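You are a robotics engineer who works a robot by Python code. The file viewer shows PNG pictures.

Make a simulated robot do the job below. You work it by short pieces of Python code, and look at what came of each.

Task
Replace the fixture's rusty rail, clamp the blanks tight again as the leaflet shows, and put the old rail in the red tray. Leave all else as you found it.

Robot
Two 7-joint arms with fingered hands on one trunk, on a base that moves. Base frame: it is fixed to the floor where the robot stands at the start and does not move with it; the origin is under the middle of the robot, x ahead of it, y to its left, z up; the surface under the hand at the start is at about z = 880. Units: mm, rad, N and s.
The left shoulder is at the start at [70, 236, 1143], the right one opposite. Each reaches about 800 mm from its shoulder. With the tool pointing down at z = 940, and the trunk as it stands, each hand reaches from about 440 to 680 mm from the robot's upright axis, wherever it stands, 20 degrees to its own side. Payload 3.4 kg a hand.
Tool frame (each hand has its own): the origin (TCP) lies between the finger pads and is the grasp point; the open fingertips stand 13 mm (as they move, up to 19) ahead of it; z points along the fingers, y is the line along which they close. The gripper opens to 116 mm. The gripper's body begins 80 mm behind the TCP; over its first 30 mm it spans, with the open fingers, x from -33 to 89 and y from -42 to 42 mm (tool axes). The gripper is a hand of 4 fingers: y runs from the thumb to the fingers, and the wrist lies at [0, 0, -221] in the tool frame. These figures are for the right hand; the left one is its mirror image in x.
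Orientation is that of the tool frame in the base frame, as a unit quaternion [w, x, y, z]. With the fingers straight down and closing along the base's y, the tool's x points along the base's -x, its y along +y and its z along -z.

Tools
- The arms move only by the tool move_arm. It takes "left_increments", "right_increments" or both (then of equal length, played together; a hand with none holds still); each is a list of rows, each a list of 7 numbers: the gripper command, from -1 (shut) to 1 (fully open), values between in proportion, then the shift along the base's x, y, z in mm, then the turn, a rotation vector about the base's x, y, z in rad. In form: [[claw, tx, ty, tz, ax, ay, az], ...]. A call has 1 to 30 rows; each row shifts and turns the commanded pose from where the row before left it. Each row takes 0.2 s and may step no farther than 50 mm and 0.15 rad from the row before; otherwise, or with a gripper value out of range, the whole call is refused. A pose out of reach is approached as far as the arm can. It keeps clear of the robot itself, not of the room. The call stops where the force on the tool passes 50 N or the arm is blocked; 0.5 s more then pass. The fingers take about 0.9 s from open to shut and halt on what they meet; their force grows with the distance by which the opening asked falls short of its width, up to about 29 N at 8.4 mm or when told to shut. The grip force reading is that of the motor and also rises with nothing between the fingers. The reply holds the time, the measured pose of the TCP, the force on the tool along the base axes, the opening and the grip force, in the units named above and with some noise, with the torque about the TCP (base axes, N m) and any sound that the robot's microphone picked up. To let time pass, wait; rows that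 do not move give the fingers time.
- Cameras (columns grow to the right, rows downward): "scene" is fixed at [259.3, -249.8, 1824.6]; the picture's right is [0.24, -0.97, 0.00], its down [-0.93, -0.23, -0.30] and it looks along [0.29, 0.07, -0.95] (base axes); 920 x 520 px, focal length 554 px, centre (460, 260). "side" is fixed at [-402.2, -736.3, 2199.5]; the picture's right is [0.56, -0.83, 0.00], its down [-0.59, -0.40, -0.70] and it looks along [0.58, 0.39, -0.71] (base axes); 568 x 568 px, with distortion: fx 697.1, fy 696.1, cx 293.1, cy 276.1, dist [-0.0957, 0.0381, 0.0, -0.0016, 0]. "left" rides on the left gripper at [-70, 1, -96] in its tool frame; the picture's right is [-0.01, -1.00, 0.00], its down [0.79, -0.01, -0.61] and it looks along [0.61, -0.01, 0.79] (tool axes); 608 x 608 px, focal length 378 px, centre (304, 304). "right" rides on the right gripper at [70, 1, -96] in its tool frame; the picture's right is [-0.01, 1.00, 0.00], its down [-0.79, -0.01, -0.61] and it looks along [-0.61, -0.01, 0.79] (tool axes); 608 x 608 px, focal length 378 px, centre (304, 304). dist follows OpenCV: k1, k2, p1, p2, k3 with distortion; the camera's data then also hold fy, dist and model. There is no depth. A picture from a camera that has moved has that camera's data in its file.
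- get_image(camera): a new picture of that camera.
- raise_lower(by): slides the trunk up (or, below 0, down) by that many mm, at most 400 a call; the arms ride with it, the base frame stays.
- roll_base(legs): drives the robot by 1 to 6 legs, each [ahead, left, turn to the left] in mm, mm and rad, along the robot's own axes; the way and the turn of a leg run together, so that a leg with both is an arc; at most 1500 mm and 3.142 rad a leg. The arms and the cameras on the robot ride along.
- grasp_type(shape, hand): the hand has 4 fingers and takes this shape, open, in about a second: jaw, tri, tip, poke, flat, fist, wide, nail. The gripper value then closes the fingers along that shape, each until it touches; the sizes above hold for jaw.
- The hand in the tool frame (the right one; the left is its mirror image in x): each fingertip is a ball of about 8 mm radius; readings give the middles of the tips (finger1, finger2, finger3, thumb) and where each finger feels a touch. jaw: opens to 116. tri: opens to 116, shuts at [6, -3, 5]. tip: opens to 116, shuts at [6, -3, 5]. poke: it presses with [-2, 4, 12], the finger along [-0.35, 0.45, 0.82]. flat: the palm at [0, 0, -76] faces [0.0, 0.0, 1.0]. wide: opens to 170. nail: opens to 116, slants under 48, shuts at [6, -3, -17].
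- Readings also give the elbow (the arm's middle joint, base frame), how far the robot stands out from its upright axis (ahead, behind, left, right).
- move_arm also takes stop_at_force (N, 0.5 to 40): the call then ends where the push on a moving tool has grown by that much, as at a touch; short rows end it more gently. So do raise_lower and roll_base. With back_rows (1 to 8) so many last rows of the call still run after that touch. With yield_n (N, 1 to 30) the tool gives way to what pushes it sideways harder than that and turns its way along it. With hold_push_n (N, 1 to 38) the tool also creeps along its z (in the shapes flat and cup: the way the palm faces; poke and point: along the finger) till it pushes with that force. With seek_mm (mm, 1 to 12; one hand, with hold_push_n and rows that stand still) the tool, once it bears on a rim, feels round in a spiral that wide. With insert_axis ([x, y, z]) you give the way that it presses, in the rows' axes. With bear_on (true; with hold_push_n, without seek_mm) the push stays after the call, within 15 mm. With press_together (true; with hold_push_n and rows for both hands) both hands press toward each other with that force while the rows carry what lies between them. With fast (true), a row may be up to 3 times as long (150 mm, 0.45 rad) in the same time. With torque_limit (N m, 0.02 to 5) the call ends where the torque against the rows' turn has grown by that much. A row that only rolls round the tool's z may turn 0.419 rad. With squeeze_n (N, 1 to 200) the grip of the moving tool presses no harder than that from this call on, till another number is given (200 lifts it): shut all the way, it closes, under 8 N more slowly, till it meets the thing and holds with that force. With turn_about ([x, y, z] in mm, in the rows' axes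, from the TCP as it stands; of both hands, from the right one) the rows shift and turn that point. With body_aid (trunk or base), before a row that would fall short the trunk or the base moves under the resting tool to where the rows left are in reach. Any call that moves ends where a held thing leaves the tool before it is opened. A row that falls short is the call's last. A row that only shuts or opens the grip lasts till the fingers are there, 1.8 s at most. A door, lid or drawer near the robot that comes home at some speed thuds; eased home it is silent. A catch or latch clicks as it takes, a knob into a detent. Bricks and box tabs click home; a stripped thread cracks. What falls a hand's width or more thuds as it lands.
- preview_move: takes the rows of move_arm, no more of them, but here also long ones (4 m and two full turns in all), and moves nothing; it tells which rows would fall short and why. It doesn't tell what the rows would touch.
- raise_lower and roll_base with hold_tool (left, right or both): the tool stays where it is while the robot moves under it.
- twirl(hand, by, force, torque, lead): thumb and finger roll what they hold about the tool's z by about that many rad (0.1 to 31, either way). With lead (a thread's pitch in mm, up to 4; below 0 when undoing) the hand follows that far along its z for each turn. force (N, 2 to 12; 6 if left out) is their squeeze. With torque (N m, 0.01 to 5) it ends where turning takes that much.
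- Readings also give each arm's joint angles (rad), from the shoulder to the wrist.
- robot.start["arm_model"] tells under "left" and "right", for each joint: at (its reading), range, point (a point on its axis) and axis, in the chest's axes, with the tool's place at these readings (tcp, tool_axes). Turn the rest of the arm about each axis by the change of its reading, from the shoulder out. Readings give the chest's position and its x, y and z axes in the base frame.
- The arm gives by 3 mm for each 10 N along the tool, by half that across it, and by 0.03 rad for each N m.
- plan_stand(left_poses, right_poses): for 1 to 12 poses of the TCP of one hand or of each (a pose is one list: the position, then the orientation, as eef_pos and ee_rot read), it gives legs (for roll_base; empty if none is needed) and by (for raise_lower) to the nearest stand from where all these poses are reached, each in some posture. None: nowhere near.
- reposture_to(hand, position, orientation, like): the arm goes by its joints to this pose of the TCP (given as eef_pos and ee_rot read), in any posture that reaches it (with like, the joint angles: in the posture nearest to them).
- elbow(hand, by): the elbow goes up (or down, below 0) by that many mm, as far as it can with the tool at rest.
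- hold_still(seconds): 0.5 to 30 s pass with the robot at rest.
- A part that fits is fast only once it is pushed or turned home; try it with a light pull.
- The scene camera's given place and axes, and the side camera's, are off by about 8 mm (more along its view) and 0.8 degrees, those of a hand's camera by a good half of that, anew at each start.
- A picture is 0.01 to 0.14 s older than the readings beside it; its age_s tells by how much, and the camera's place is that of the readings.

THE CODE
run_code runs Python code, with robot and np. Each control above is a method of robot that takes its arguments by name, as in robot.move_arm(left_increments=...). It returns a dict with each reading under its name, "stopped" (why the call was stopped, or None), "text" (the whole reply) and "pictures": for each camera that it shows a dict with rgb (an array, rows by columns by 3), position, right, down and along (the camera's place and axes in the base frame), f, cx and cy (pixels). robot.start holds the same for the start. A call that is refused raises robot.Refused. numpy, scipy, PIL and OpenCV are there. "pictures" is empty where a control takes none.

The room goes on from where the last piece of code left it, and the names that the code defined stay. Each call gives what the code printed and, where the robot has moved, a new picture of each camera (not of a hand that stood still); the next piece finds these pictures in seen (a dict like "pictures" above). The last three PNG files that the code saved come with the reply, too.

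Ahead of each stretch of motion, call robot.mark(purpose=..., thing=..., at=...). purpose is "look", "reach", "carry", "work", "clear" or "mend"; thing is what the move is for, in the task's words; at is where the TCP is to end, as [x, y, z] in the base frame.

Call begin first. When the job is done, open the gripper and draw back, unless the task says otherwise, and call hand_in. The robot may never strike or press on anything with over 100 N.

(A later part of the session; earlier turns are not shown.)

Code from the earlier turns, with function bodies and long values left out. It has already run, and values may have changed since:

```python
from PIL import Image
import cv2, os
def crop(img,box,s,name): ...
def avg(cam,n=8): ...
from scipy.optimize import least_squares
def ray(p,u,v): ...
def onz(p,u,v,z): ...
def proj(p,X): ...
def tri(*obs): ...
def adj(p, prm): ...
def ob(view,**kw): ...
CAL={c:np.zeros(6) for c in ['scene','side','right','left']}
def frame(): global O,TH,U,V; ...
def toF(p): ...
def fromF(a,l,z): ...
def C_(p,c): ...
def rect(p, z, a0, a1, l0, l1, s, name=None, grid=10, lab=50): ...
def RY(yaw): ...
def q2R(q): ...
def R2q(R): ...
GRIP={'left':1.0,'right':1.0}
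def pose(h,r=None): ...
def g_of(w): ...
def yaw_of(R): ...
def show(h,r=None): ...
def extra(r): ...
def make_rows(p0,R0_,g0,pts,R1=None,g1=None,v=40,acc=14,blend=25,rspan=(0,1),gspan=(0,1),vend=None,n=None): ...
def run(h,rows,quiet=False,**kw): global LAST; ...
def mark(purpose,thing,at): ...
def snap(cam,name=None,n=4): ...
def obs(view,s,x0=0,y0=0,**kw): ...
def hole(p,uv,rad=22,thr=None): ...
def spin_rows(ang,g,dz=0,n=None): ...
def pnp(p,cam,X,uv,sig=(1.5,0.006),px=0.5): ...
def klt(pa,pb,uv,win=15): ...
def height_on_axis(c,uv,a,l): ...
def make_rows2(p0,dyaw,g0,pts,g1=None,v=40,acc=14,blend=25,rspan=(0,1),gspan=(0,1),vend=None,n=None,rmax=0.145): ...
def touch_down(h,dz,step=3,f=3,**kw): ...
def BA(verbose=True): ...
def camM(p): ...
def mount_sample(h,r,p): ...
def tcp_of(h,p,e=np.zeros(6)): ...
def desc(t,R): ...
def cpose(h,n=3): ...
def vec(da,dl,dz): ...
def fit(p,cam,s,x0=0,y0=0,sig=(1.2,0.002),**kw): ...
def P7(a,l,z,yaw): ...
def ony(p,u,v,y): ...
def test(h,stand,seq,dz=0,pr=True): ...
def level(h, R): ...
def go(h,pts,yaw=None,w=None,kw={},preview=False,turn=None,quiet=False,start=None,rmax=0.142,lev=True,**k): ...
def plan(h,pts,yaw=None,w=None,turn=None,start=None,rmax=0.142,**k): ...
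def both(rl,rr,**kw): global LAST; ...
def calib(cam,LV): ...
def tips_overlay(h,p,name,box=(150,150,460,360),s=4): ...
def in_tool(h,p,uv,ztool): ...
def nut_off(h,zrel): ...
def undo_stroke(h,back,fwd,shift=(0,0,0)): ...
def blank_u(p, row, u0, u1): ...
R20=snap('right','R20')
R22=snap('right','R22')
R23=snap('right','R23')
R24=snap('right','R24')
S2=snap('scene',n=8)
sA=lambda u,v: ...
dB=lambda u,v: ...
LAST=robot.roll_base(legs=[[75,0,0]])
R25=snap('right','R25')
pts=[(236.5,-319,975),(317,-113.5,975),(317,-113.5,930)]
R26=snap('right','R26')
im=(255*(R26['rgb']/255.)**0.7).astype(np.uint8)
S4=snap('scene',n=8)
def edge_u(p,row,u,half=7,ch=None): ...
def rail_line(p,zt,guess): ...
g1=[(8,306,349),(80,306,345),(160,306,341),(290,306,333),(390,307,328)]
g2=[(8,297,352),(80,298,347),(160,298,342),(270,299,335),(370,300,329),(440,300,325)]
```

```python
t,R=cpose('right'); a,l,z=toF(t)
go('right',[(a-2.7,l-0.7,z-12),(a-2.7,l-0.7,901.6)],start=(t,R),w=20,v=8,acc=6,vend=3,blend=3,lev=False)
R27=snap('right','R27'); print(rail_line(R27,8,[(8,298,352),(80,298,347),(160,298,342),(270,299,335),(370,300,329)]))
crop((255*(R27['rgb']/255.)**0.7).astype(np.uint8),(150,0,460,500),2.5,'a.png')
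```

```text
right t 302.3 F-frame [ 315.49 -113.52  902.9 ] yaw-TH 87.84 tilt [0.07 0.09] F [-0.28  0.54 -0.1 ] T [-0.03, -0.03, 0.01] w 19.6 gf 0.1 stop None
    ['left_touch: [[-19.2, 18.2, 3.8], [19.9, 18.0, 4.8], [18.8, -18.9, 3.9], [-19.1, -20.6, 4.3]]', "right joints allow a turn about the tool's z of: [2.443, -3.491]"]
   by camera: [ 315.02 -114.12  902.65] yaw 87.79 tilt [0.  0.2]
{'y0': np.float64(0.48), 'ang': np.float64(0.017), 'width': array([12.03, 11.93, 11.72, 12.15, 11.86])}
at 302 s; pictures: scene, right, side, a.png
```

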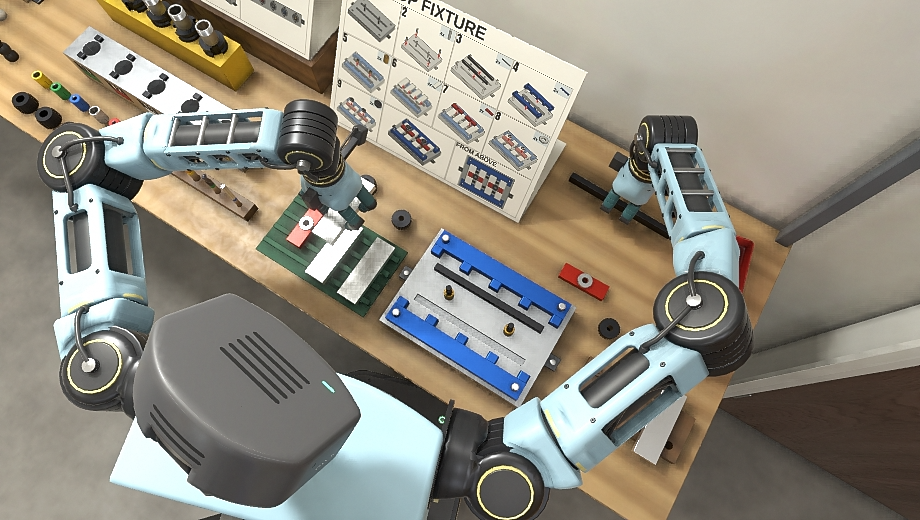

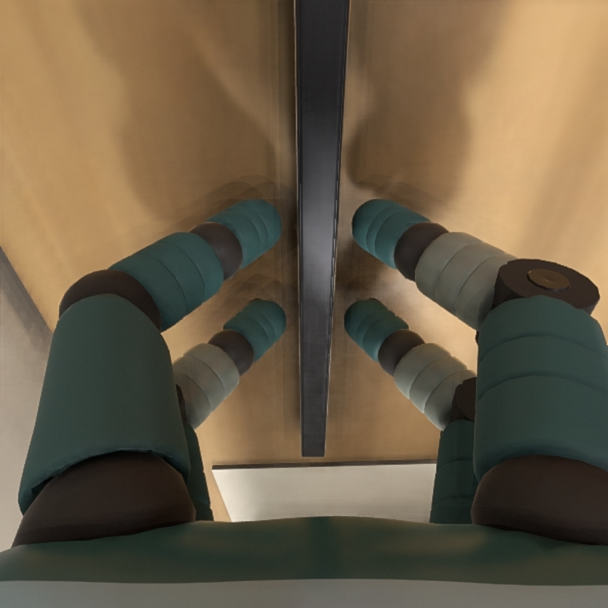

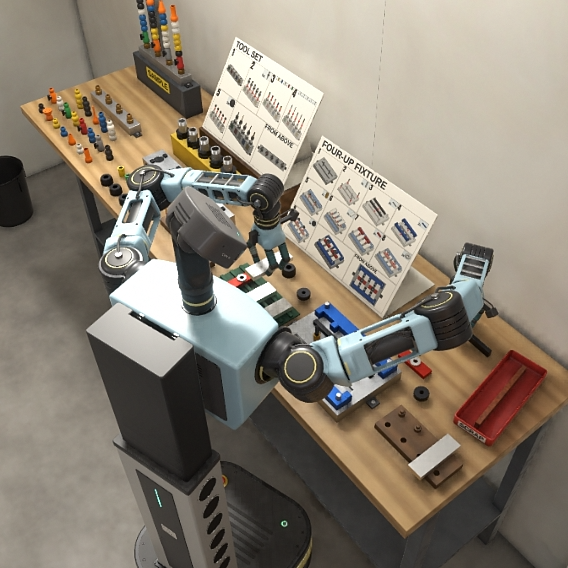

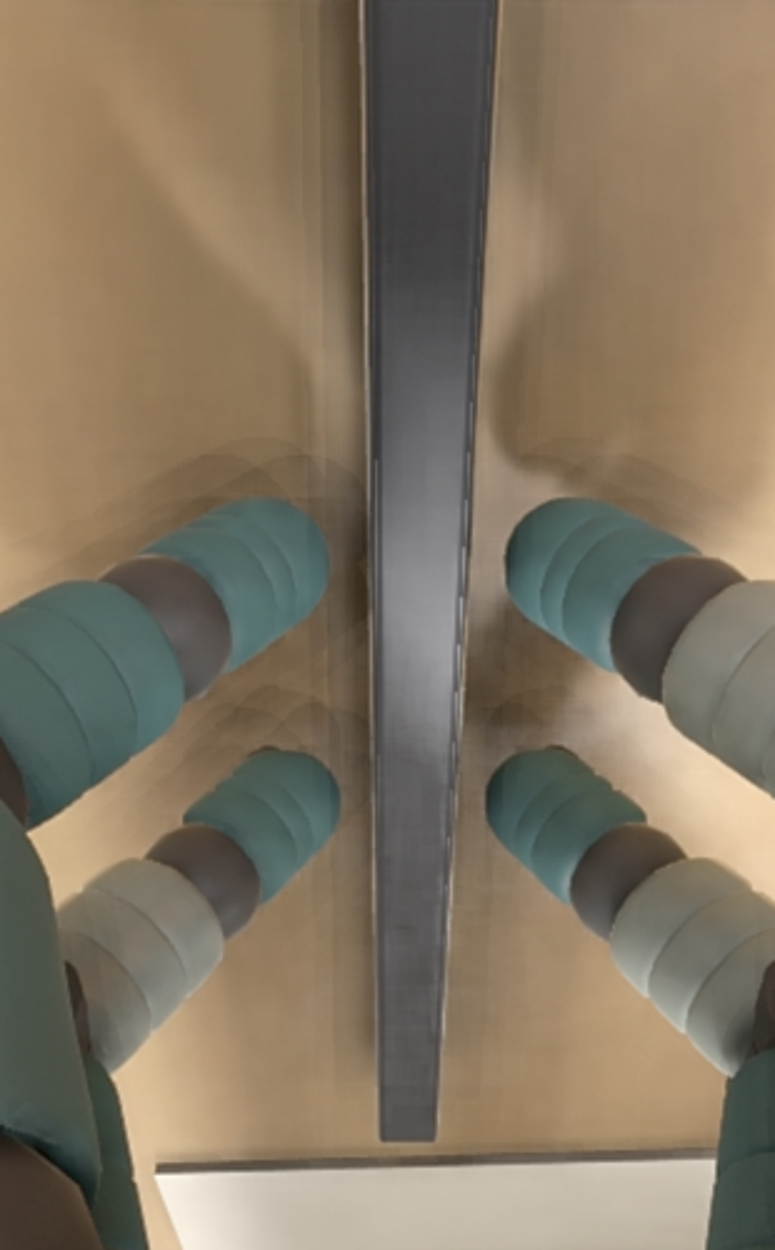

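```python
run('right',[[g_of(16)]+vec(0,0,-1.8)+[0,0,0],[-1,0,0,0,0,0,0]],squeeze_n=24)
R28=snap('right','R28'); print(LAST['right_fingertips'],rail_line(R28,8,[(8,298,352),(80,298,347),(160,298,342),(270,299,335),(370,300,329)]))
mark('carry','new rail',(-30.5,0,924))
run('right',[[-1,0,0,z,0,0,0] for z in (3,6,10)])
R29=snap('right','R29'); print(LAST['right_fingertips'],rail_line(R29,8,[(8,298,352),(80,298,347),(160,298,342),(270,299,335),(370,300,329)]))
def end_v(p,v,u=313,half=8):
    g=p['rgb'][:,u-5:u+6].astype(float).mean((1,2)); d=np.abs(np.diff(g)); i=v-half+np.argmax(d[v-half:v+half]); w=d[i-2:i+3]; return float((np.arange(i-2,i+3)*w).sum()/w.sum()+1)
print([end_v(p,459) for p in (R23,R25,R27,R28,R29)])
```

```text
right t 303.6 F-frame [ 315.43 -113.65  899.8 ] yaw-TH 87.84 tilt [0.05 0.25] F [-0.44  0.7  -0.8 ] T [0.06, 0.03, -0.01] w 14.2 gf 24.0 stop None
    ['left_touch: [[-19.4, 18.7, 4.6], [19.6, 19.4, 3.4], [18.8, -19.3, 4.4], [-19.1, -20.1, 3.6]]', 'right_touch: [[19.2, 6.1, 4.0], [-19.1, 6.1, 2.9], [-18.5, -6.3, 3.5], [18.9, -6.8, 2.7]]', "right joints allow a turn about the tool's z of: [2.443, -3.491]"]
[[19.1, 10.1, 3.2], [-18.9, 11.1, 2.0], [-18.5, -11.7, 2.8], [19.2, -11.0, 2.8]] {'y0': np.float64(0.08), 'ang': np.float64(-0.012), 'width': array([12.22, 12.17, 12.45, 12.5 , 12.26])}
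right t 304.8 F-frame [ 314.92 -114.97  918.6 ] yaw-TH 87.84 tilt [0.07 0.09] F [ 0.51  0.06 -3.5 ] T [0.03, 0.0, 0.02] w 14.2 gf 24.1 stop None
    ['left_touch: [[-19.3, 17.8, 3.5], [19.1, 18.5, 3.5], [19.2, -18.8, 3.7], [-19.0, -19.7, 3.5]]', 'right_touch: [[19.3, 6.3, 2.9], [-18.5, 5.7, 2.5], [-18.6, -5.6, 3.5], [19.5, -5.9, 2.9]]', "right joints allow a turn about the tool's z of: [2.443, -3.491]"]
[[19.1, 10.1, 3.2], [-19.3, 10.3, 3.6], [-18.5, -11.7, 2.8], [19.2, -11.0, 2.8]] {'y0': np.float64(-0.07), 'ang': np.float64(0.182), 'width': array([12.19, 12.23, 12.09, 11.04, 11.81])}
[460.62008091210004, 460.1056818181818, 466.8460563023079, 462.94547498594716, 461.77346988539387]
at 305 s; pictures: scene, right, side
```

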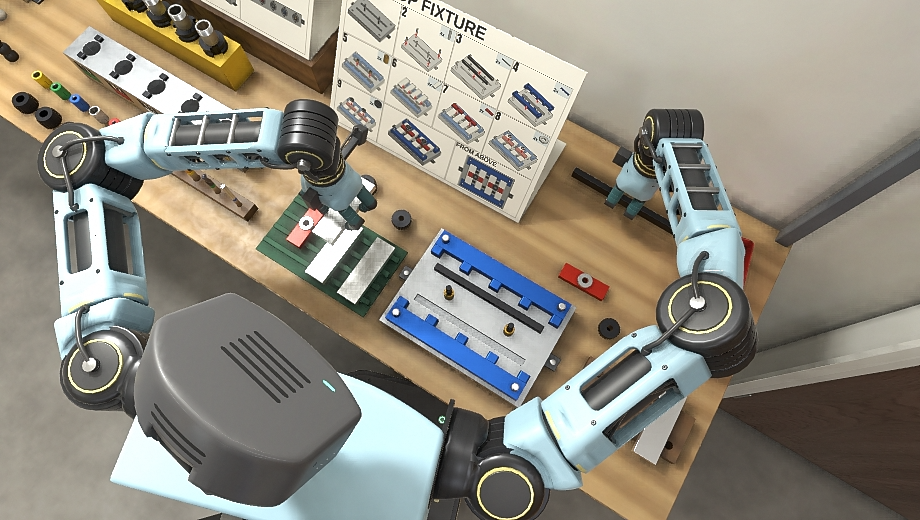

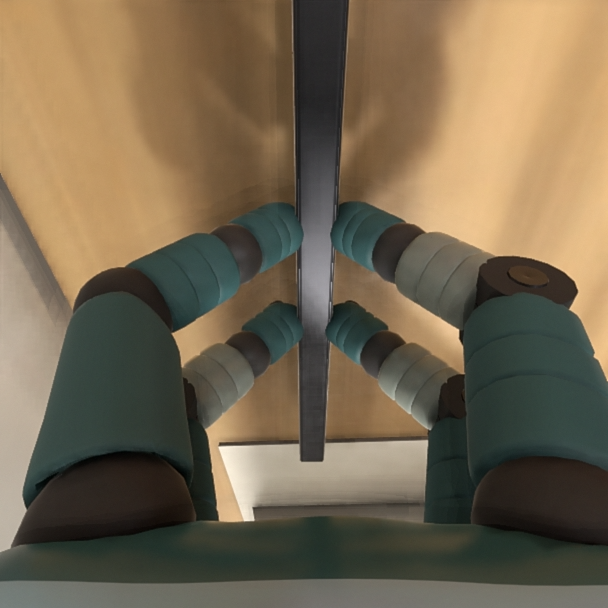

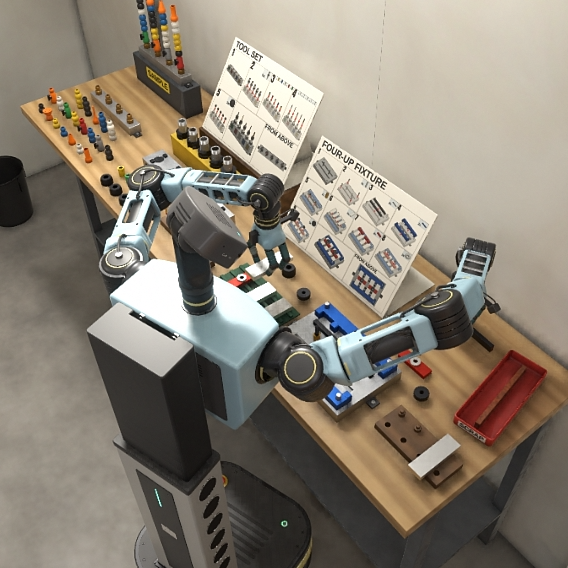

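```python
x,y,hd=LAST['robot x, y, heading']; sh=np.array([104-x,-73-y,0.]); da,dl=sh@V,sh@U; print(sh)
pts=[(315,-115,985),(125,-115,1005),(-30.5-da,0-dl,1005)]
go('right',pts,yaw=np.pi/2,blend=[35,45],v=38,acc=10,preview=True)
go('right',pts,yaw=np.pi/2,blend=[35,45],v=38,acc=10)
LAST=robot.roll_base(legs=[[float(sh[0]),float(sh[1]),0]]); print(LAST['robot x, y, heading'],extra(LAST))
go('right',[(-30.5,0,960),(-30.5,0,942)],yaw=np.pi/2,v=16,acc=8,vend=4,blend=10)
R30=snap('right','R30'); crop(R30['rgb'],(0,0,608,520),2.5,'a.png')
```

```text
[-77.2  -5.6   0. ]
15 every row is in reach
right fingertips at the last pose, as now bent (base frame): [[511.0, -231.0, 1003.0], [523.0, -195.0, 1003.0], [543.0, -201.0, 1003.0], [531.0, -237.0, 1003.0]]
right t 308.2 F-frame [  40.61   31.57 1006.5 ] yaw-TH 90.23 tilt [ 0.35 -0.11] F [-1.1   0.48 -3.3 ] T [0.01, -0.02, -0.01] w 14.8 gf 24.0 stop None
    ['left_touch: [[-18.7, 17.9, 3.6], [19.2, 19.5, 3.9], [18.8, -18.4, 4.2], [-19.0, -20.5, 3.8]]', 'right_touch: [[19.5, 5.1, 2.8], [-18.4, 4.6, 3.1], [-19.4, -7.1, 2.6], [19.1, -7.4, 1.9]]', "right joints allow a turn about the tool's z of: [1.571, -4.538]"]
   by camera: [  40.64   31.14 1006.97] yaw 90.17 tilt [ 0.3  -0.19]
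[103.9, -74.0, -0.002] ['left_touch: [[-19.3, 17.6, 3.7], [19.3, 19.2, 3.0], [19.5, -19.0, 3.8], [-18.1, -20.2, 4.1]]', 'right_touch: [[18.5, 5.2, 3.1], [-19.2, 5.1, 2.8], [-19.2, -7.0, 3.2], [18.9, -7.4, 2.0]]']
right t 312.2 F-frame [-30.01  -0.5  943.6 ] yaw-TH 90.39 tilt [ 0.12 -0.23] F [ 0.06 -0.51 -4.5 ] T [0.04, 0.0, -0.02] w 14.5 gf 23.5 stop None
    ['left_touch: [[-18.7, 18.1, 3.8], [18.5, 18.6, 3.5], [18.9, -19.1, 4.4], [-17.8, -20.3, 4.6]]', 'right_touch: [[19.1, 5.1, 2.6], [-19.7, 4.8, 3.2], [-18.4, -7.6, 3.0], [19.0, -7.1, 1.6]]', "right joints allow a turn about the tool's z of: [1.396, -4.538]"]
   by camera: [-27.95   0.43 941.34] yaw 90.24 tilt [ 0.05 -0.13]
at 312 s; pictures: scene, right, left, side, a.png
```

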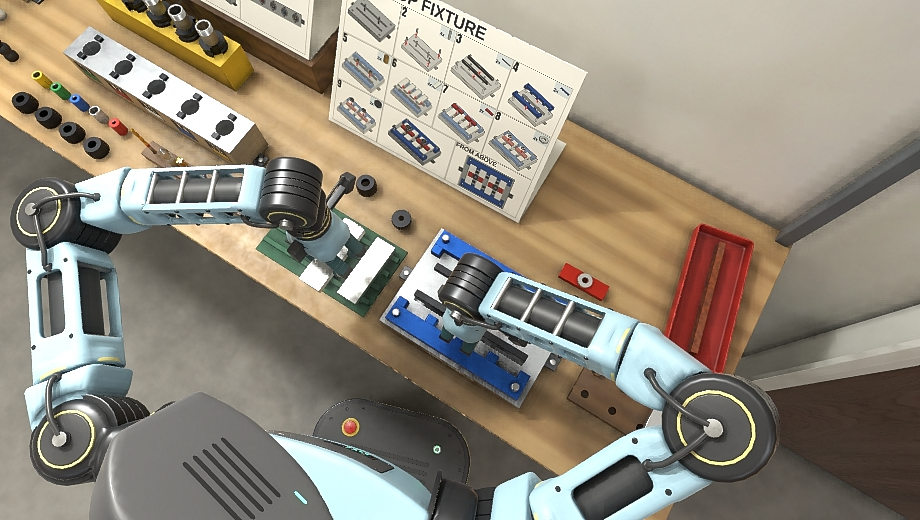

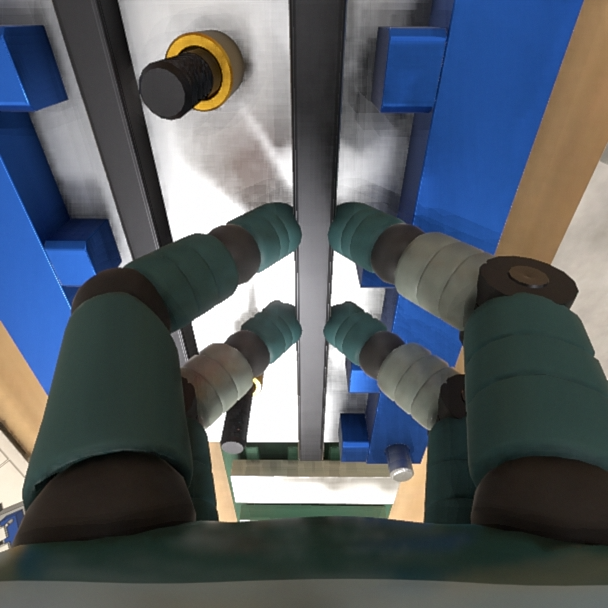

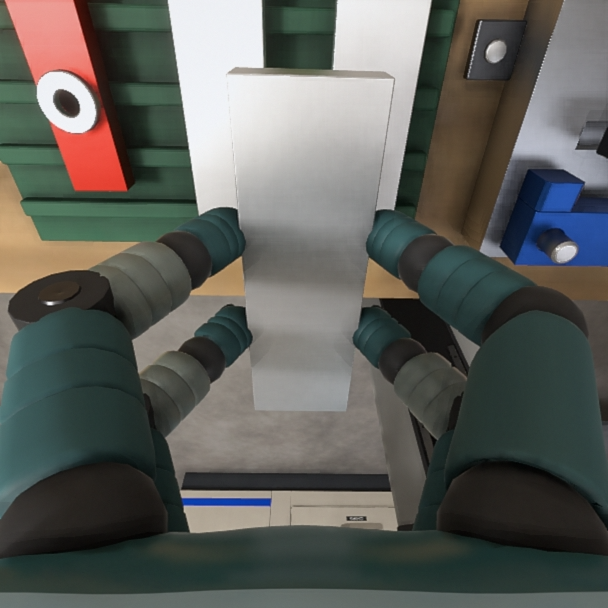

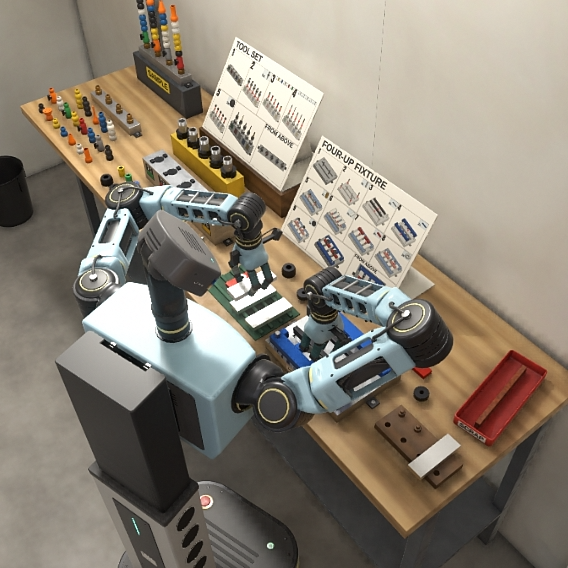

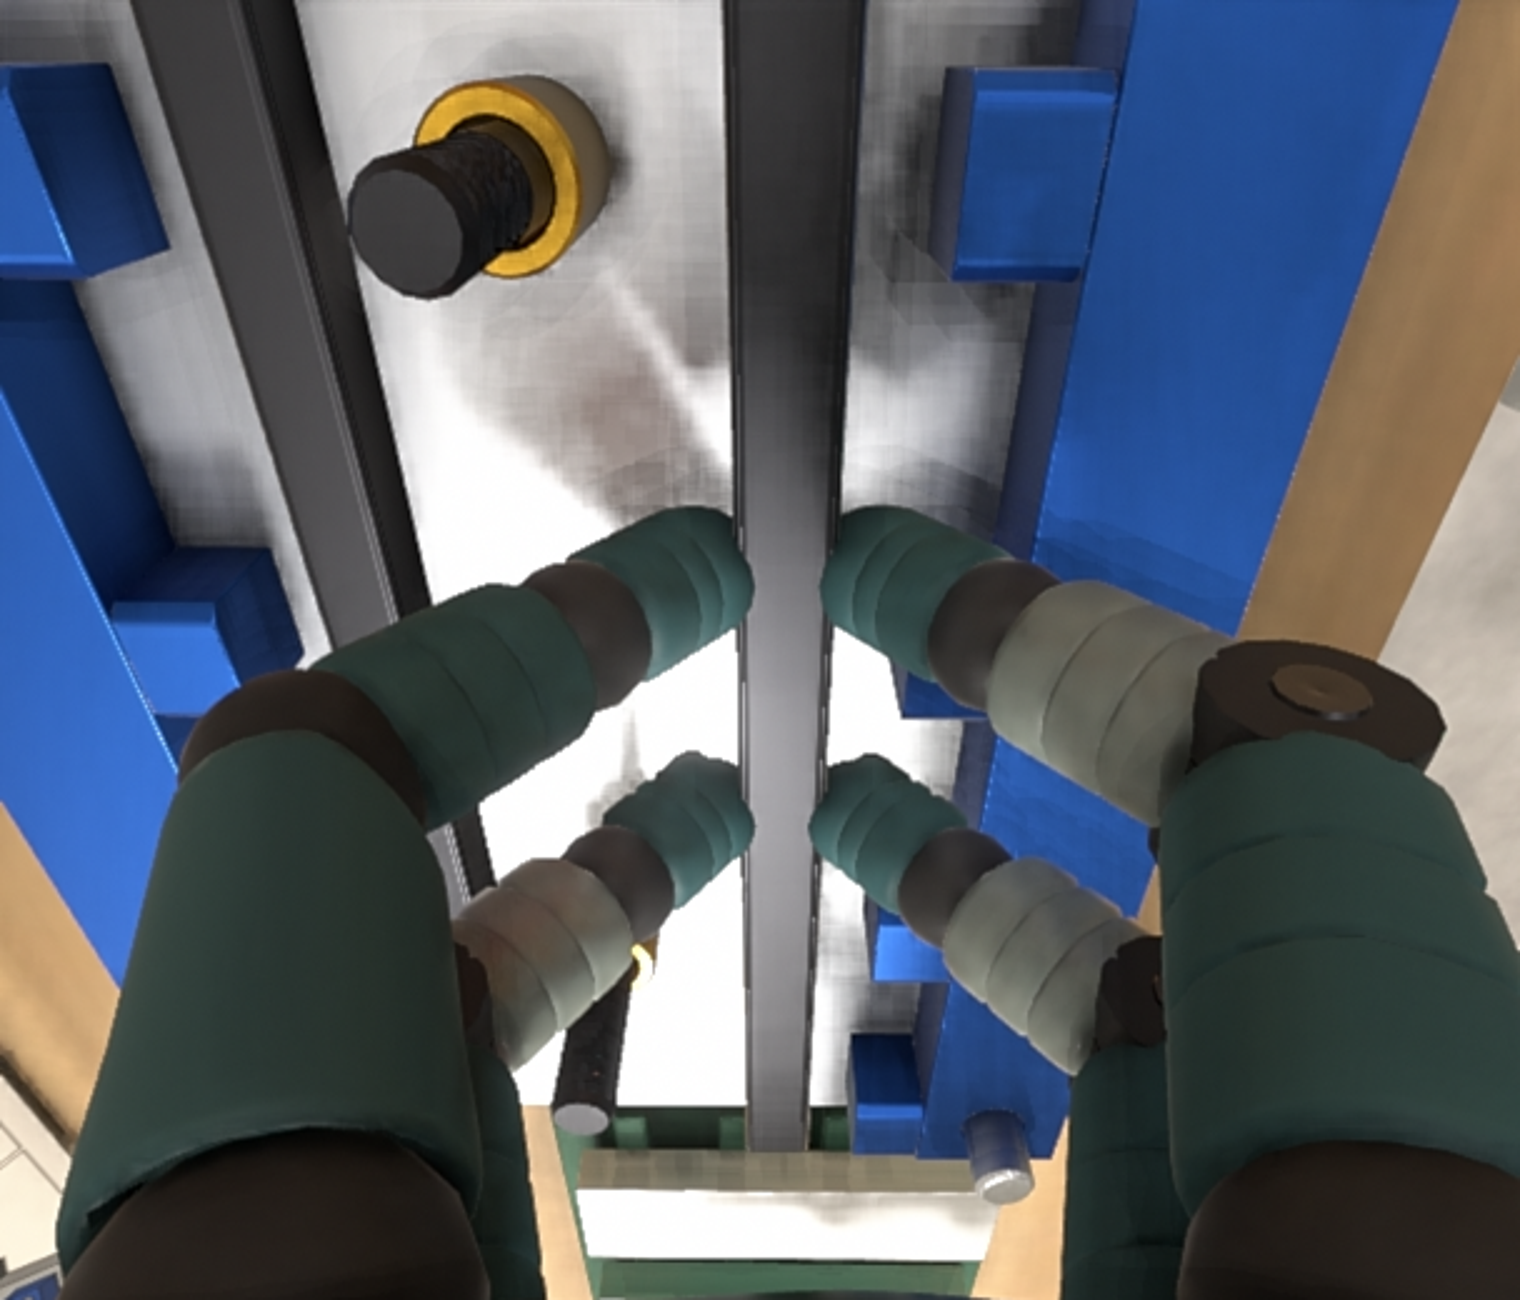

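```python
from scipy.ndimage import map_coordinates, gaussian_filter
def seg(p0,p1,n): return (np.array(p0,float),np.array(p1,float),n)
LINES={'ncOut':seg((-90.4,-70,927.4),(-90.4,-15,927.4),10),'ncIn':seg((-61.2,-44,927.4),(-61.2,-26,927.4),6),
 'frFar':seg((36.2,-68,916),(36.2,-14,916),10),'frNear':seg((24,-68,908),(24,-16,908),10),
 'tL':seg((-49,-49.3,926),(-58,-49.3,926),5),'tR':seg((-50,-67,926),(-58,-67,926),5),'tF':seg((-47,-65,908),(-47,-51,908),5),
 'ft0R':seg((48,-9,908),(57,-9,908),5),'plL':seg((-10,135,908),(-22,135,908),4),'plL2':seg((-39,135,908),(-43,135,908),3),
 'ncL':seg((-50,124.8,927),(-66,124.8,927),5),'t58L':seg((-49,66.8,926),(-56,66.8,926),4),'ncOut2':seg((-90.4,100,927.4),(-90.4,122,927.4),4)}
CIRC={'tip2':((-0.15,-58,959.4),4.0,np.radians(np.arange(0,360,30))),'tip1':((-0.15,58,959.4),4.0,np.radians(np.arange(0,360,30)))}
def samples(LINES,CIRC):
    out=[]
    for k,(p0,p1,n) in LINES.items():
        d=(p1-p0)/np.linalg.norm(p1-p0)
        for s in np.linspace(0,1,n): out.append((k,p0+(p1-p0)*s,d))
    for k,(c,r,angs) in CIRC.items():
        for t in angs: out.append((k,np.array(c)+r*np.array([np.cos(t),np.sin(t),0]),np.array([-np.sin(t),np.cos(t),0])))
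    return out
def F2B(X): X=np.atleast_2d(X); return O+X[:,:1]*V+X[:,1:2]*U+X[:,2:3]*np.array([0,0,1.])
def find_edges(p,c,SM,rng):
    img=np.sqrt(p['rgb'].astype(float)+4); X=np.array([s[1] for s in SM]); D=np.array([s[2] for s in SM])
    uv=proj(c,F2B(X)); tg=proj(c,F2B(X+D))-uv; tg/=np.linalg.norm(tg,axis=1,keepdims=True); nr=np.stack([-tg[:,1],tg[:,0]],1)
    ss=np.arange(-rng-1,rng+1.01,0.25); out=[]
    for i in range(len(SM)):
        if not(3<uv[i,0]<605 and 3<uv[i,1]<520): continue
        pts=uv[i]+ss[:,None,None]*nr[i]+np.array([-1,0,1])[None,:,None]*tg[i]-0.5
        pr=np.stack([map_coordinates(img[...,k],[pts[...,1],pts[...,0]],order=1,mode='nearest').mean(1) for k in range(3)],1)
        g=np.linalg.norm(pr[8:]-pr[:-8],axis=1); sc=ss[4:-4]; j=np.argmax(g)
        if g[j]<1.0 or j==0 or j==len(g)-1: continue
        lo,hi=max(j-4,0),min(j+5,len(g)); w=np.maximum(g[lo:hi]-0.6*g[j],0); s=(sc[lo:hi]*w).sum()/w.sum()
        out.append((i,uv[i]+s*nr[i],nr[i]))
    return out
def edge_fit(p,cam,SM,e0=None,off=None,rngs=(7,4,2.5),sig=(1.5,0.002),draw=None):
    e=np.zeros(6) if e0 is None else np.array(e0); X=np.array([s[1] for s in SM])
    if off is not None:
        X=X+np.array([off.get(s[0],np.zeros(3)) for s in SM]); SM=[(s[0],x,s[2]) for s,x in zip(SM,X)]
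    for rng in rngs:
        E=find_edges(p,adj(p,CAL[cam]+e),SM,rng); ix=[q[0] for q in E]; m=np.array([q[1] for q in E]); n=np.array([q[2] for q in E]); XB=F2B(X[ix])
        def f(e):
            r=((proj(adj(p,CAL[cam]+e),XB)-m)*n).sum(1)/0.5
            return np.r_[np.sign(r)*np.sqrt(np.log1p(r*r)*1.0+1e-14),e[:3]/sig[0],e[3:]/sig[1]]
        e=least_squares(f,e,x_scale=[1,1,1,.002,.002,.002]).x
    c=adj(p,CAL[cam]+e); r=((proj(c,XB)-m)*n).sum(1)
    if draw:
        im=cv2.resize(p['rgb'],None,fx=2.5,fy=2.5,interpolation=cv2.INTER_CUBIC)[:1320].copy()
        for u in proj(c,F2B(X)): cv2.circle(im,(int(u[0]*2.5),int(u[1]*2.5)),3,(0,255,0),1)
        for u in m: cv2.circle(im,(int(u[0]*2.5),int(u[1]*2.5)),1,(255,0,0),-1)
        Image.fromarray(im).save(draw)
    res={}
    for i,x in zip(ix,r): res.setdefault(SM[i][0],[]).append(x)
    return e,c,{k:round(float(np.median(v)),1) for k,v in res.items()},(ix,m,n)
SMR=samples(LINES,CIRC); FITS={}
for nm,p in (('R20',R20),('R22',R22),('R23',R23),('R24',R24),('R30',R30)):
    e,c,res,ed=edge_fit(p,'right',SMR,draw='a.png' if nm=='R30' else None); FITS[nm]=(p,e,c,ed); print(nm,desc(*tcp_of('right',p,e)),res)
```

```text
R20 [-28.87   1.49 949.79] yaw 90.21 tilt [ 0.24 -0.01] {'ncOut': 0.1, 'ncIn': -0.4, 'frNear': 0.1, 'tL': 1.8, 'tR': 0.1, 'tF': -0.1, 'ft0R': -0.0, 'plL': 0.3, 'plL2': 0.3, 'ncL': -1.0, 't58L': -0.3, 'ncOut2': -0.3, 'tip2': 0.1, 'tip1': -0.5}
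R22 [-29.64   0.4  924.55] yaw 90.21 tilt [0.14 0.06] {'ncOut': 0.1, 'ncIn': -0.6, 'frFar': -2.0, 'frNear': 0.0, 'tR': 0.9, 'tF': -0.5, 'ft0R': -0.6, 'plL': 0.1, 'plL2': 0.0, 'ncL': 1.3, 't58L': -1.1, 'tip2': -0.1, 'tip1': -0.2}
R23 [-30.57   0.56 922.61] yaw 90.14 tilt [0.25 0.08] {'ncOut': 0.1, 'ncIn': -0.4, 'frFar': -2.1, 'frNear': 0.4, 'tL': 1.7, 'tR': 0.2, 'tF': -0.0, 'ft0R': -0.2, 'plL': 0.0, 'plL2': 0.1, 'ncL': 1.4, 't58L': -1.6, 'tip2': 0.1, 'tip1': 0.1}
R24 [-30.72   0.96 947.96] yaw 90.09 tilt [0.26 0.04] {'ncOut': 0.0, 'ncIn': -0.4, 'frFar': -0.9, 'frNear': 0.2, 'tL': 1.9, 'tR': -0.0, 'tF': 0.0, 'ft0R': -0.2, 'plL': 0.1, 'plL2': 0.3, 'ncL': -0.4, 't58L': -0.1, 'ncOut2': 0.4, 'tip2': -0.2, 'tip1': -0.1}
R30 [-30.33   0.27 941.34] yaw 90.31 tilt [ 0.04 -0.09] {'ncOut': 0.0, 'ncIn': -0.4, 'frFar': -0.9, 'frNear': 0.3, 'tL': 1.9, 'tR': 0.0, 'tF': -0.1, 'ft0R': -0.3, 'plL': 0.0, 'plL2': 0.1, 'ncL': 1.5, 't58L': -0.4, 'ncOut2': -0.4, 'tip2': 0.1, 'tip1': -0.4}
at 312 s; pictures: a.png
```

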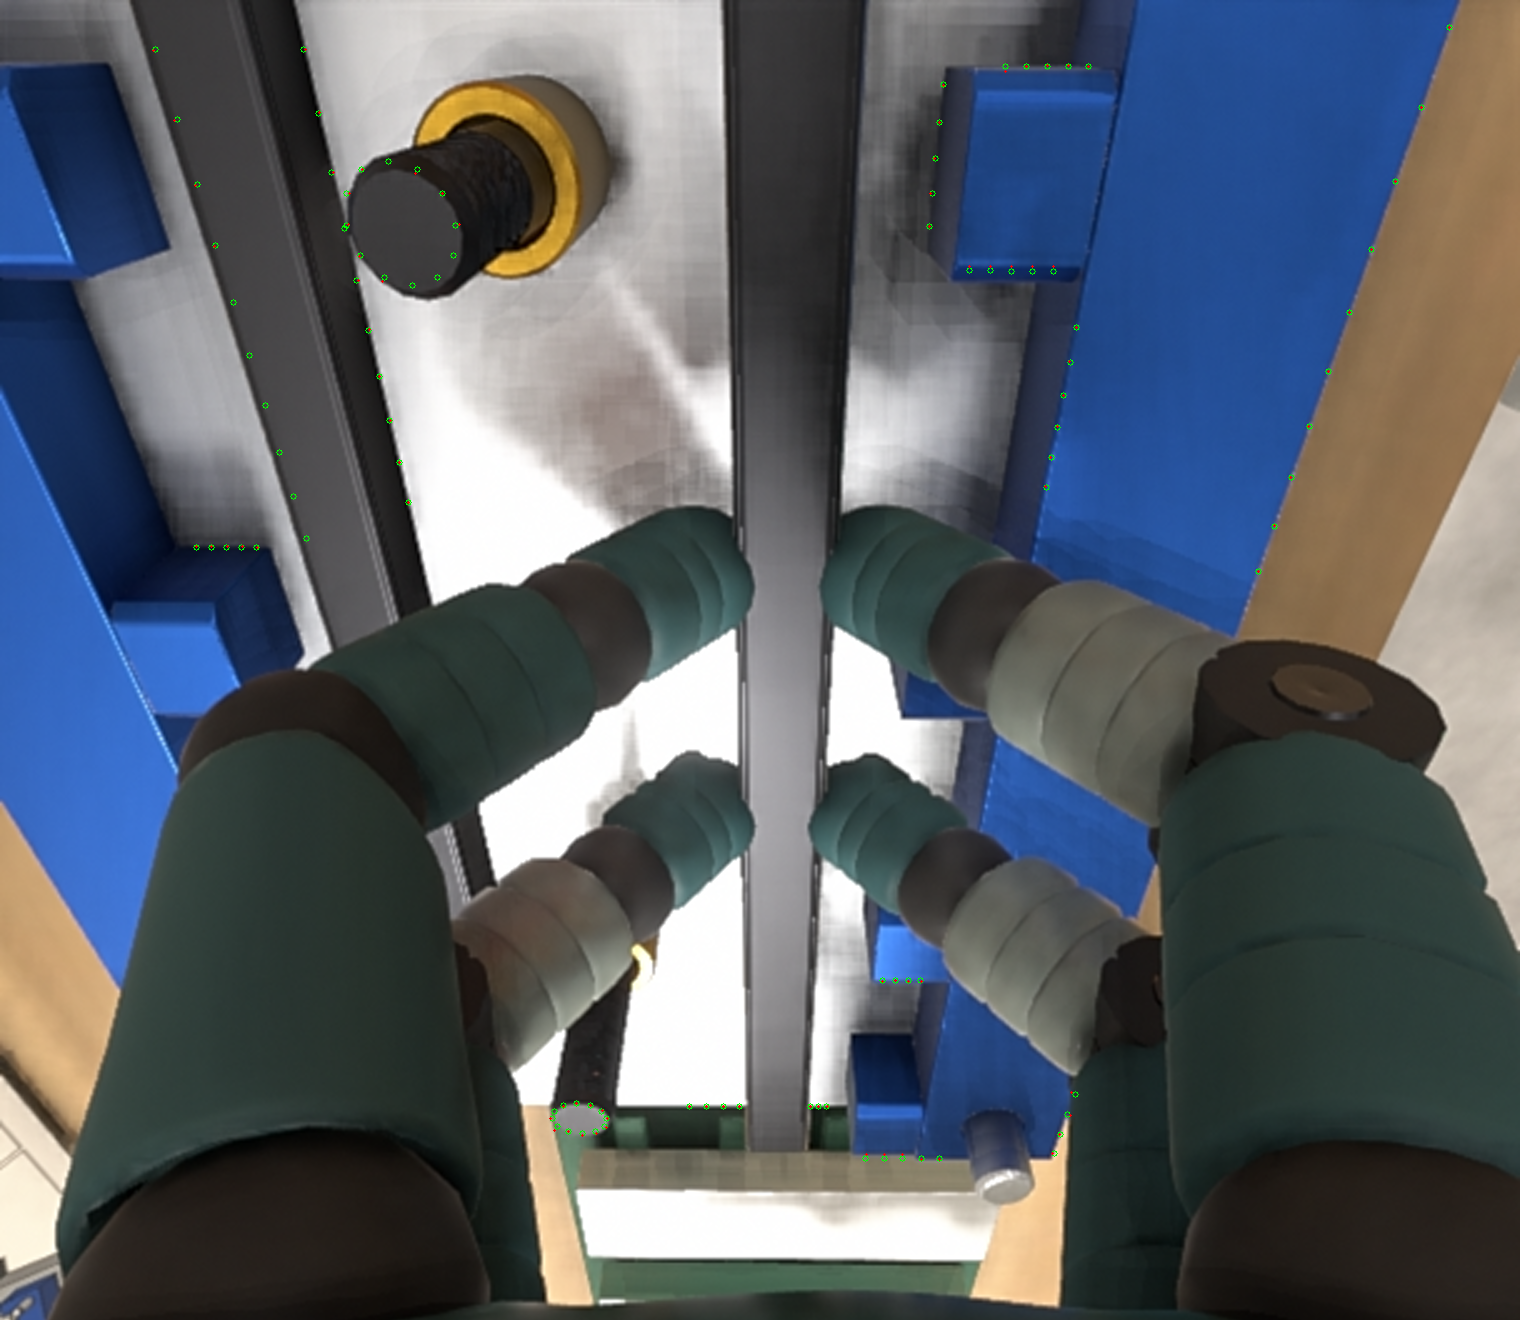

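```python
LINES['frFar']=seg((36.2,-68,917.5),(36.2,-14,917.5),10); LINES.pop('tL'); SMR=samples(LINES,CIRC)
def rail_F(p,c,z,guess):
    out=[]
    for row,u0,u1 in guess:
        A=toF(onz(c,edge_u(p,row,u0,4),row+.5,z)); B=toF(onz(c,edge_u(p,row,u1,4),row+.5,z)); out.append(((A[1]+B[1])/2,(A[0]+B[0])/2,A[0]-B[0]))
    out=np.array(out); k=np.polyfit(out[:,0],out[:,1],1); return 'a0 %.2f slope(deg) %.3f widths %s res %s'%(k[1],np.degrees(k[0]),out[:,2].round(2),(out[:,1]-np.polyval(k,out[:,0])).round(2))
g20=[(8,306,349),(80,306,345),(160,306,341),(290,306,333),(390,306,327)]
g23=[(8,297,351),(80,298,347),(160,298,342),(275,299,335),(370,300,329),(430,300,326)]
g30=[(8,289,346),(80,291,342),(160,292,339),(275,295,332),(370,297,327),(430,298,324)]
for nm,p,g,zt in (('R20',R20,g20,None),('R23',R23,g23,None),('R24',R24,g23,5.1),('R30',R30,g30,4.6)):
    e,c,res,ed=edge_fit(p,'right',SMR); t,R=tcp_of('right',p,e); z=917.5 if zt is None else t[2]-zt
    ev=end_v(p,412 if nm=='R20' else 460,u=315 if nm=='R20' else 311,half=4)
    print(nm,desc(t,R),rail_F(p,c,z,g),'end',round(ev,2),toF(onz(c,312,ev,z)))
S5=snap('scene',n=12); D5=snap('side',n=10)
im=[rect(C_(S,'scene'),z,-50,-10,l0,l0+40,14,grid=5) for S,z in ((S2,942.9),(S5,936.7)) for l0 in (86,-126)]
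Image.fromarray(np.vstack([np.hstack(im[:2]),np.hstack(im[2:])])).save('a.png')
```

```text
R20 [-28.93   1.47 949.61] yaw 90.22 tilt [0.19 0.06] a0 -31.37 slope(deg) -0.017 widths [12.15 12.03 12.17 11.86 12.05] res [-0.01 -0.05  0.02  0.1  -0.06] end 412.6 [-29.59 106.01 917.5 ]
R23 [-30.6    0.58 922.53] yaw 90.18 tilt [0.14 0.13] a0 -31.06 slope(deg) 0.039 widths [11.85 11.87 11.82 11.95 11.83 11.61] res [-0.01  0.02 -0.04  0.03  0.05 -0.04] end 460.62 [-30.89 107.33 917.5 ]
R24 [-30.75   0.94 947.91] yaw 90.12 tilt [0.22 0.08] a0 -31.27 slope(deg) 0.114 widths [11.89 11.83 11.92 11.54 11.88 11.88] res [-0.02 -0.    0.05 -0.04  0.05 -0.03] end 460.03 [-30.92 107.1  942.81]
R30 [-30.4    0.28 941.15] yaw 90.36 tilt [-0.07 -0.02] a0 -29.83 slope(deg) -0.325 widths [12.14 12.06 12.05 11.67 11.51 11.65] res [-0.    0.07 -0.01 -0.1   0.01  0.03] end 461.02 [-31.02 106.17 936.55]
at 312 s; pictures: a.png
```

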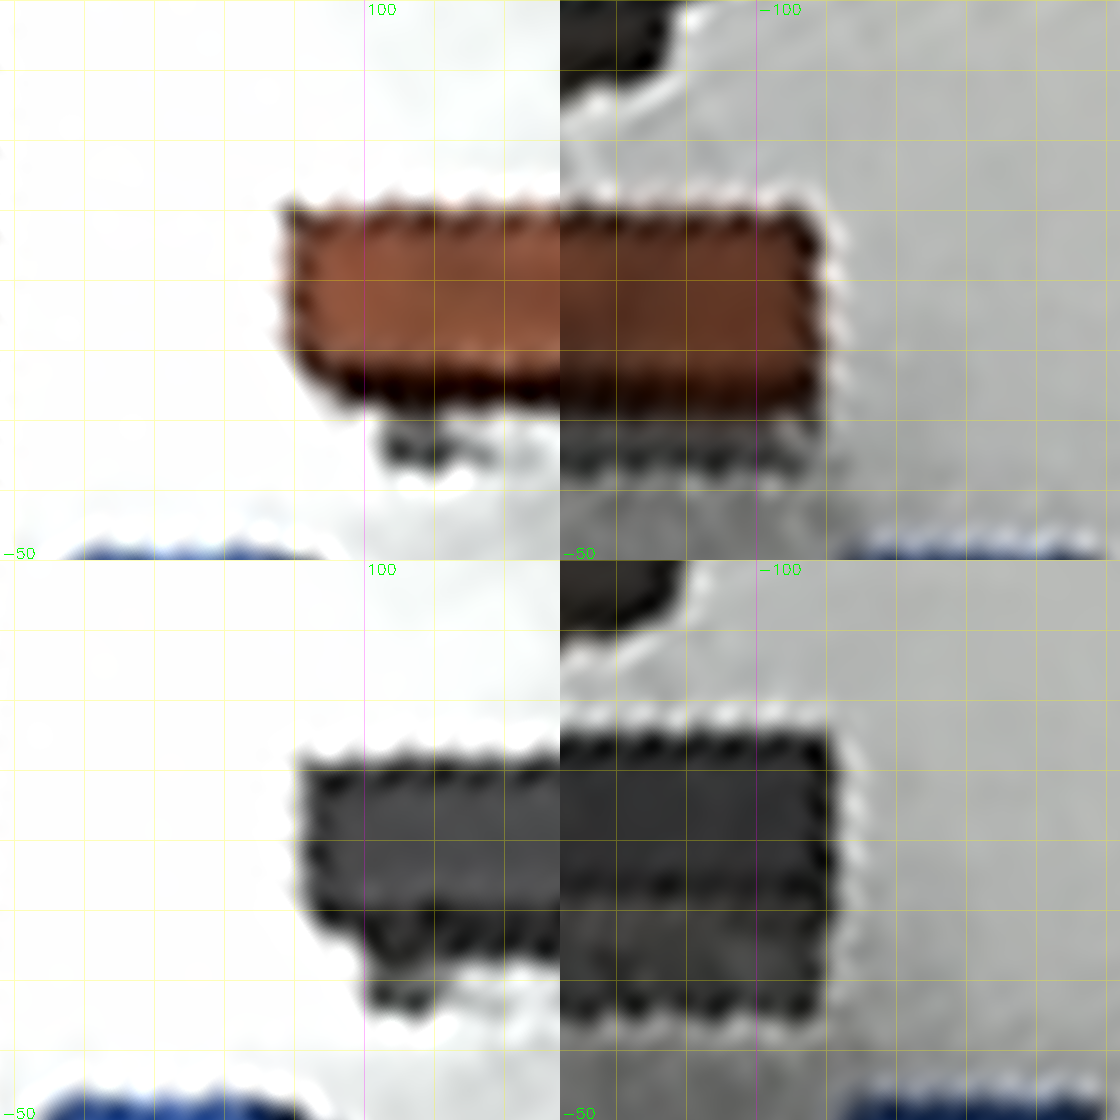

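```python
def nudge(h,da,dl,dz,dyaw=0.,n=3,lat=None,**kw):
    lat=lat or n; rows=[]
    for i in range(n):
        f=1./lat if i<lat else 0.
        rows.append([GRIP[h]]+vec(da*f,dl*f,dz/n)+[0,0,float(np.radians(dyaw)*f)])
    return run(h,rows,**kw)
def rail_state():
    p=snap('right'); e,c,res,ed=edge_fit(p,'right',SMR,rngs=(9,5,2.5)); t,R=tcp_of('right',p,e); z=t[2]-4.6; ev=end_v(p,461,u=311,half=4)
    print(desc(t,R),'\n  ',rail_F(p,c,z,g30),'end',round(ev,2),toF(onz(c,312,ev,z)),max(abs(v) for v in res.values())); return p
nudge('right',-1.4,0.7,-8.3,-0.4,n=4,lat=2)
R31=rail_state()
S6=snap('scene',n=12)
im=[rect(C_(S,'scene'),z,-50,-10,l0,l0+40,14,grid=5) for S,z in ((S2,942.9),(S6,928.3)) for l0 in (86,-126)]
Image.fromarray(np.vstack([np.hstack(im[:2]),np.hstack(im[2:])])).save('a.png')
```

```text
right t 313.4 F-frame [-31.18  -0.78 933.5 ] yaw-TH 89.65 tilt [-0.23 -0.12] F [-0.82  0.57 -3.6 ] T [0.02, -0.01, 0.0] w 14.5 gf 23.8 stop None
    ['left_touch: [[-18.9, 18.0, 4.4], [18.3, 19.0, 4.6], [19.7, -19.1, 4.4], [-18.1, -20.4, 4.6]]', 'right_touch: [[18.8, 5.6, 3.2], [-18.7, 5.4, 3.6], [-19.7, -7.3, 2.9], [18.5, -7.3, 2.0]]', "right joints allow a turn about the tool's z of: [1.396, -4.538]"]
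[-31.79   1.01 932.75] yaw 89.84 tilt [-0.21  0.06] 
   a0 -31.24 slope(deg) 0.199 widths [12.05 12.16 11.64 11.77 11.57 11.59] res [ 0.07  0.06 -0.1  -0.08 -0.01  0.05] end 461.47 [-31.47 107.58 928.15] 1.4
at 313 s; pictures: scene, right, side, a.png
```

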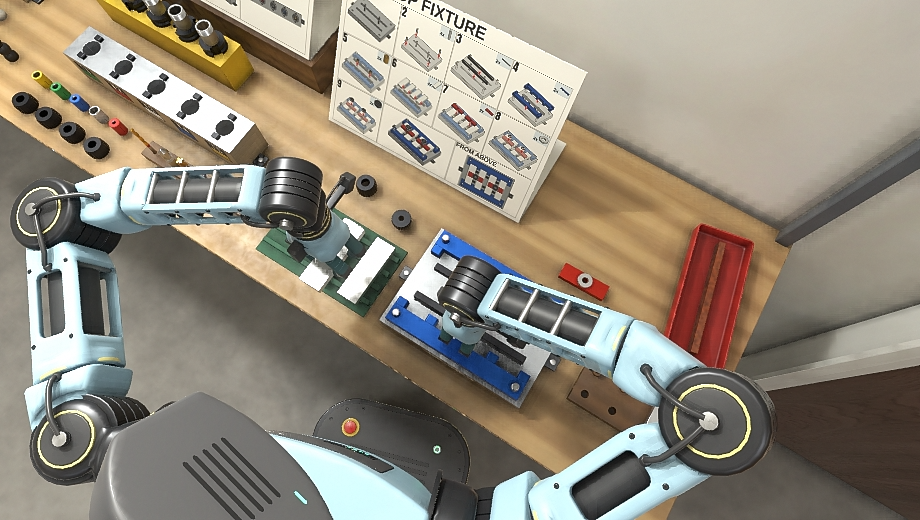

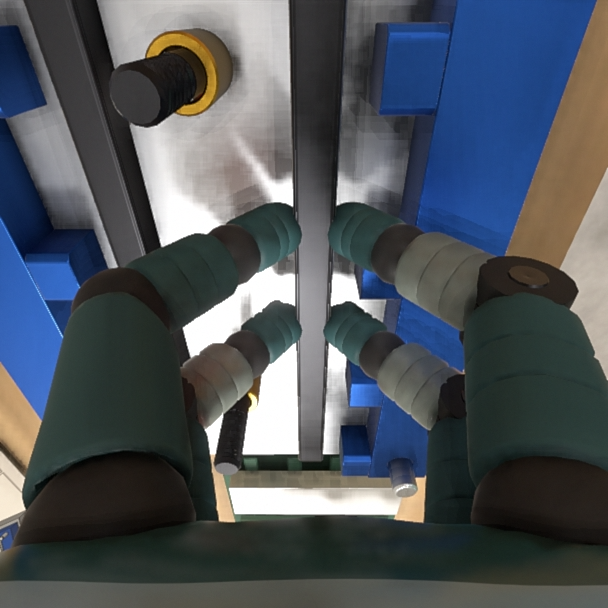

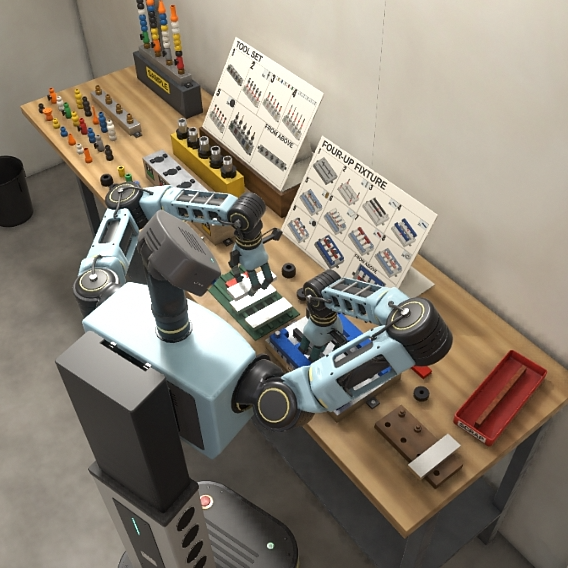

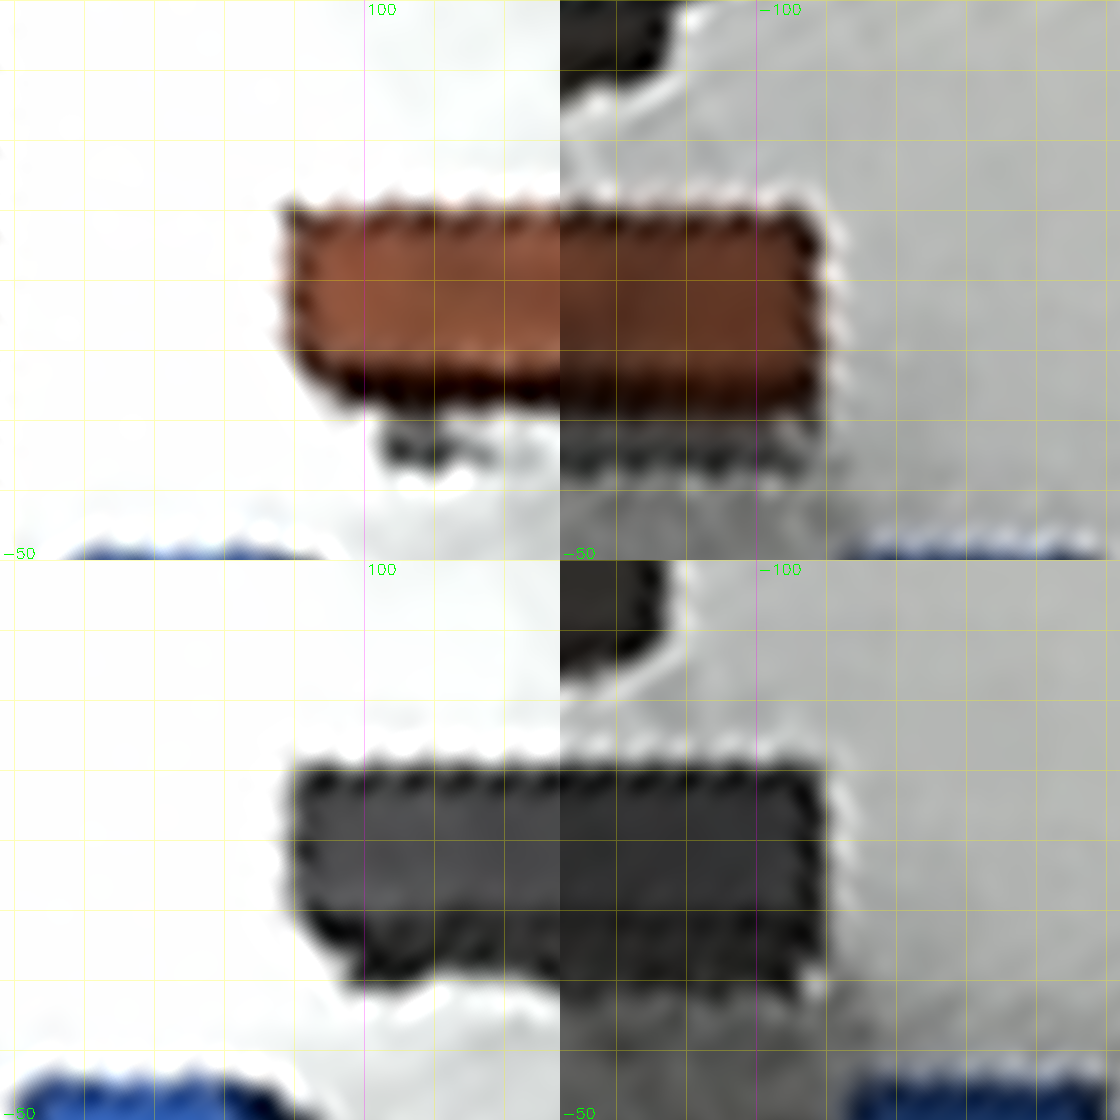

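```python
nudge('right',0,0,-11.2,0,n=7,stop_at_force=7)
R32=rail_state(); crop(R32['rgb'],(0,0,608,520),2.5,'a.png')
```

```text
right t 315.3 F-frame [-31.53  -0.37 923.2 ] yaw-TH 89.81 tilt [-0.23 -0.12] F [ 1.04  0.03 -4.1 ] T [0.04, 0.03, 0.0] w 14.5 gf 24.1 stop None
    ['left_touch: [[-18.7, 18.1, 4.4], [19.5, 18.9, 3.8], [18.6, -18.5, 4.3], [-19.0, -20.3, 4.3]]', 'right_touch: [[19.4, 5.4, 2.5], [-19.0, 4.9, 3.0], [-18.6, -6.8, 2.3], [19.2, -6.6, 2.6]]', "right joints allow a turn about the tool's z of: [1.396, -4.538]"]
[-31.92   0.78 922.01] yaw 89.86 tilt [-0.08  0.06] 
   a0 -31.43 slope(deg) 0.128 widths [11.91 12.29 11.8  10.66 11.62 11.76] res [ 0.2   0.04 -0.04 -0.4   0.1   0.11] end 461.38 [-31.62 107.26 917.41] 1.8
at 315 s; pictures: scene, right, side, a.png
```

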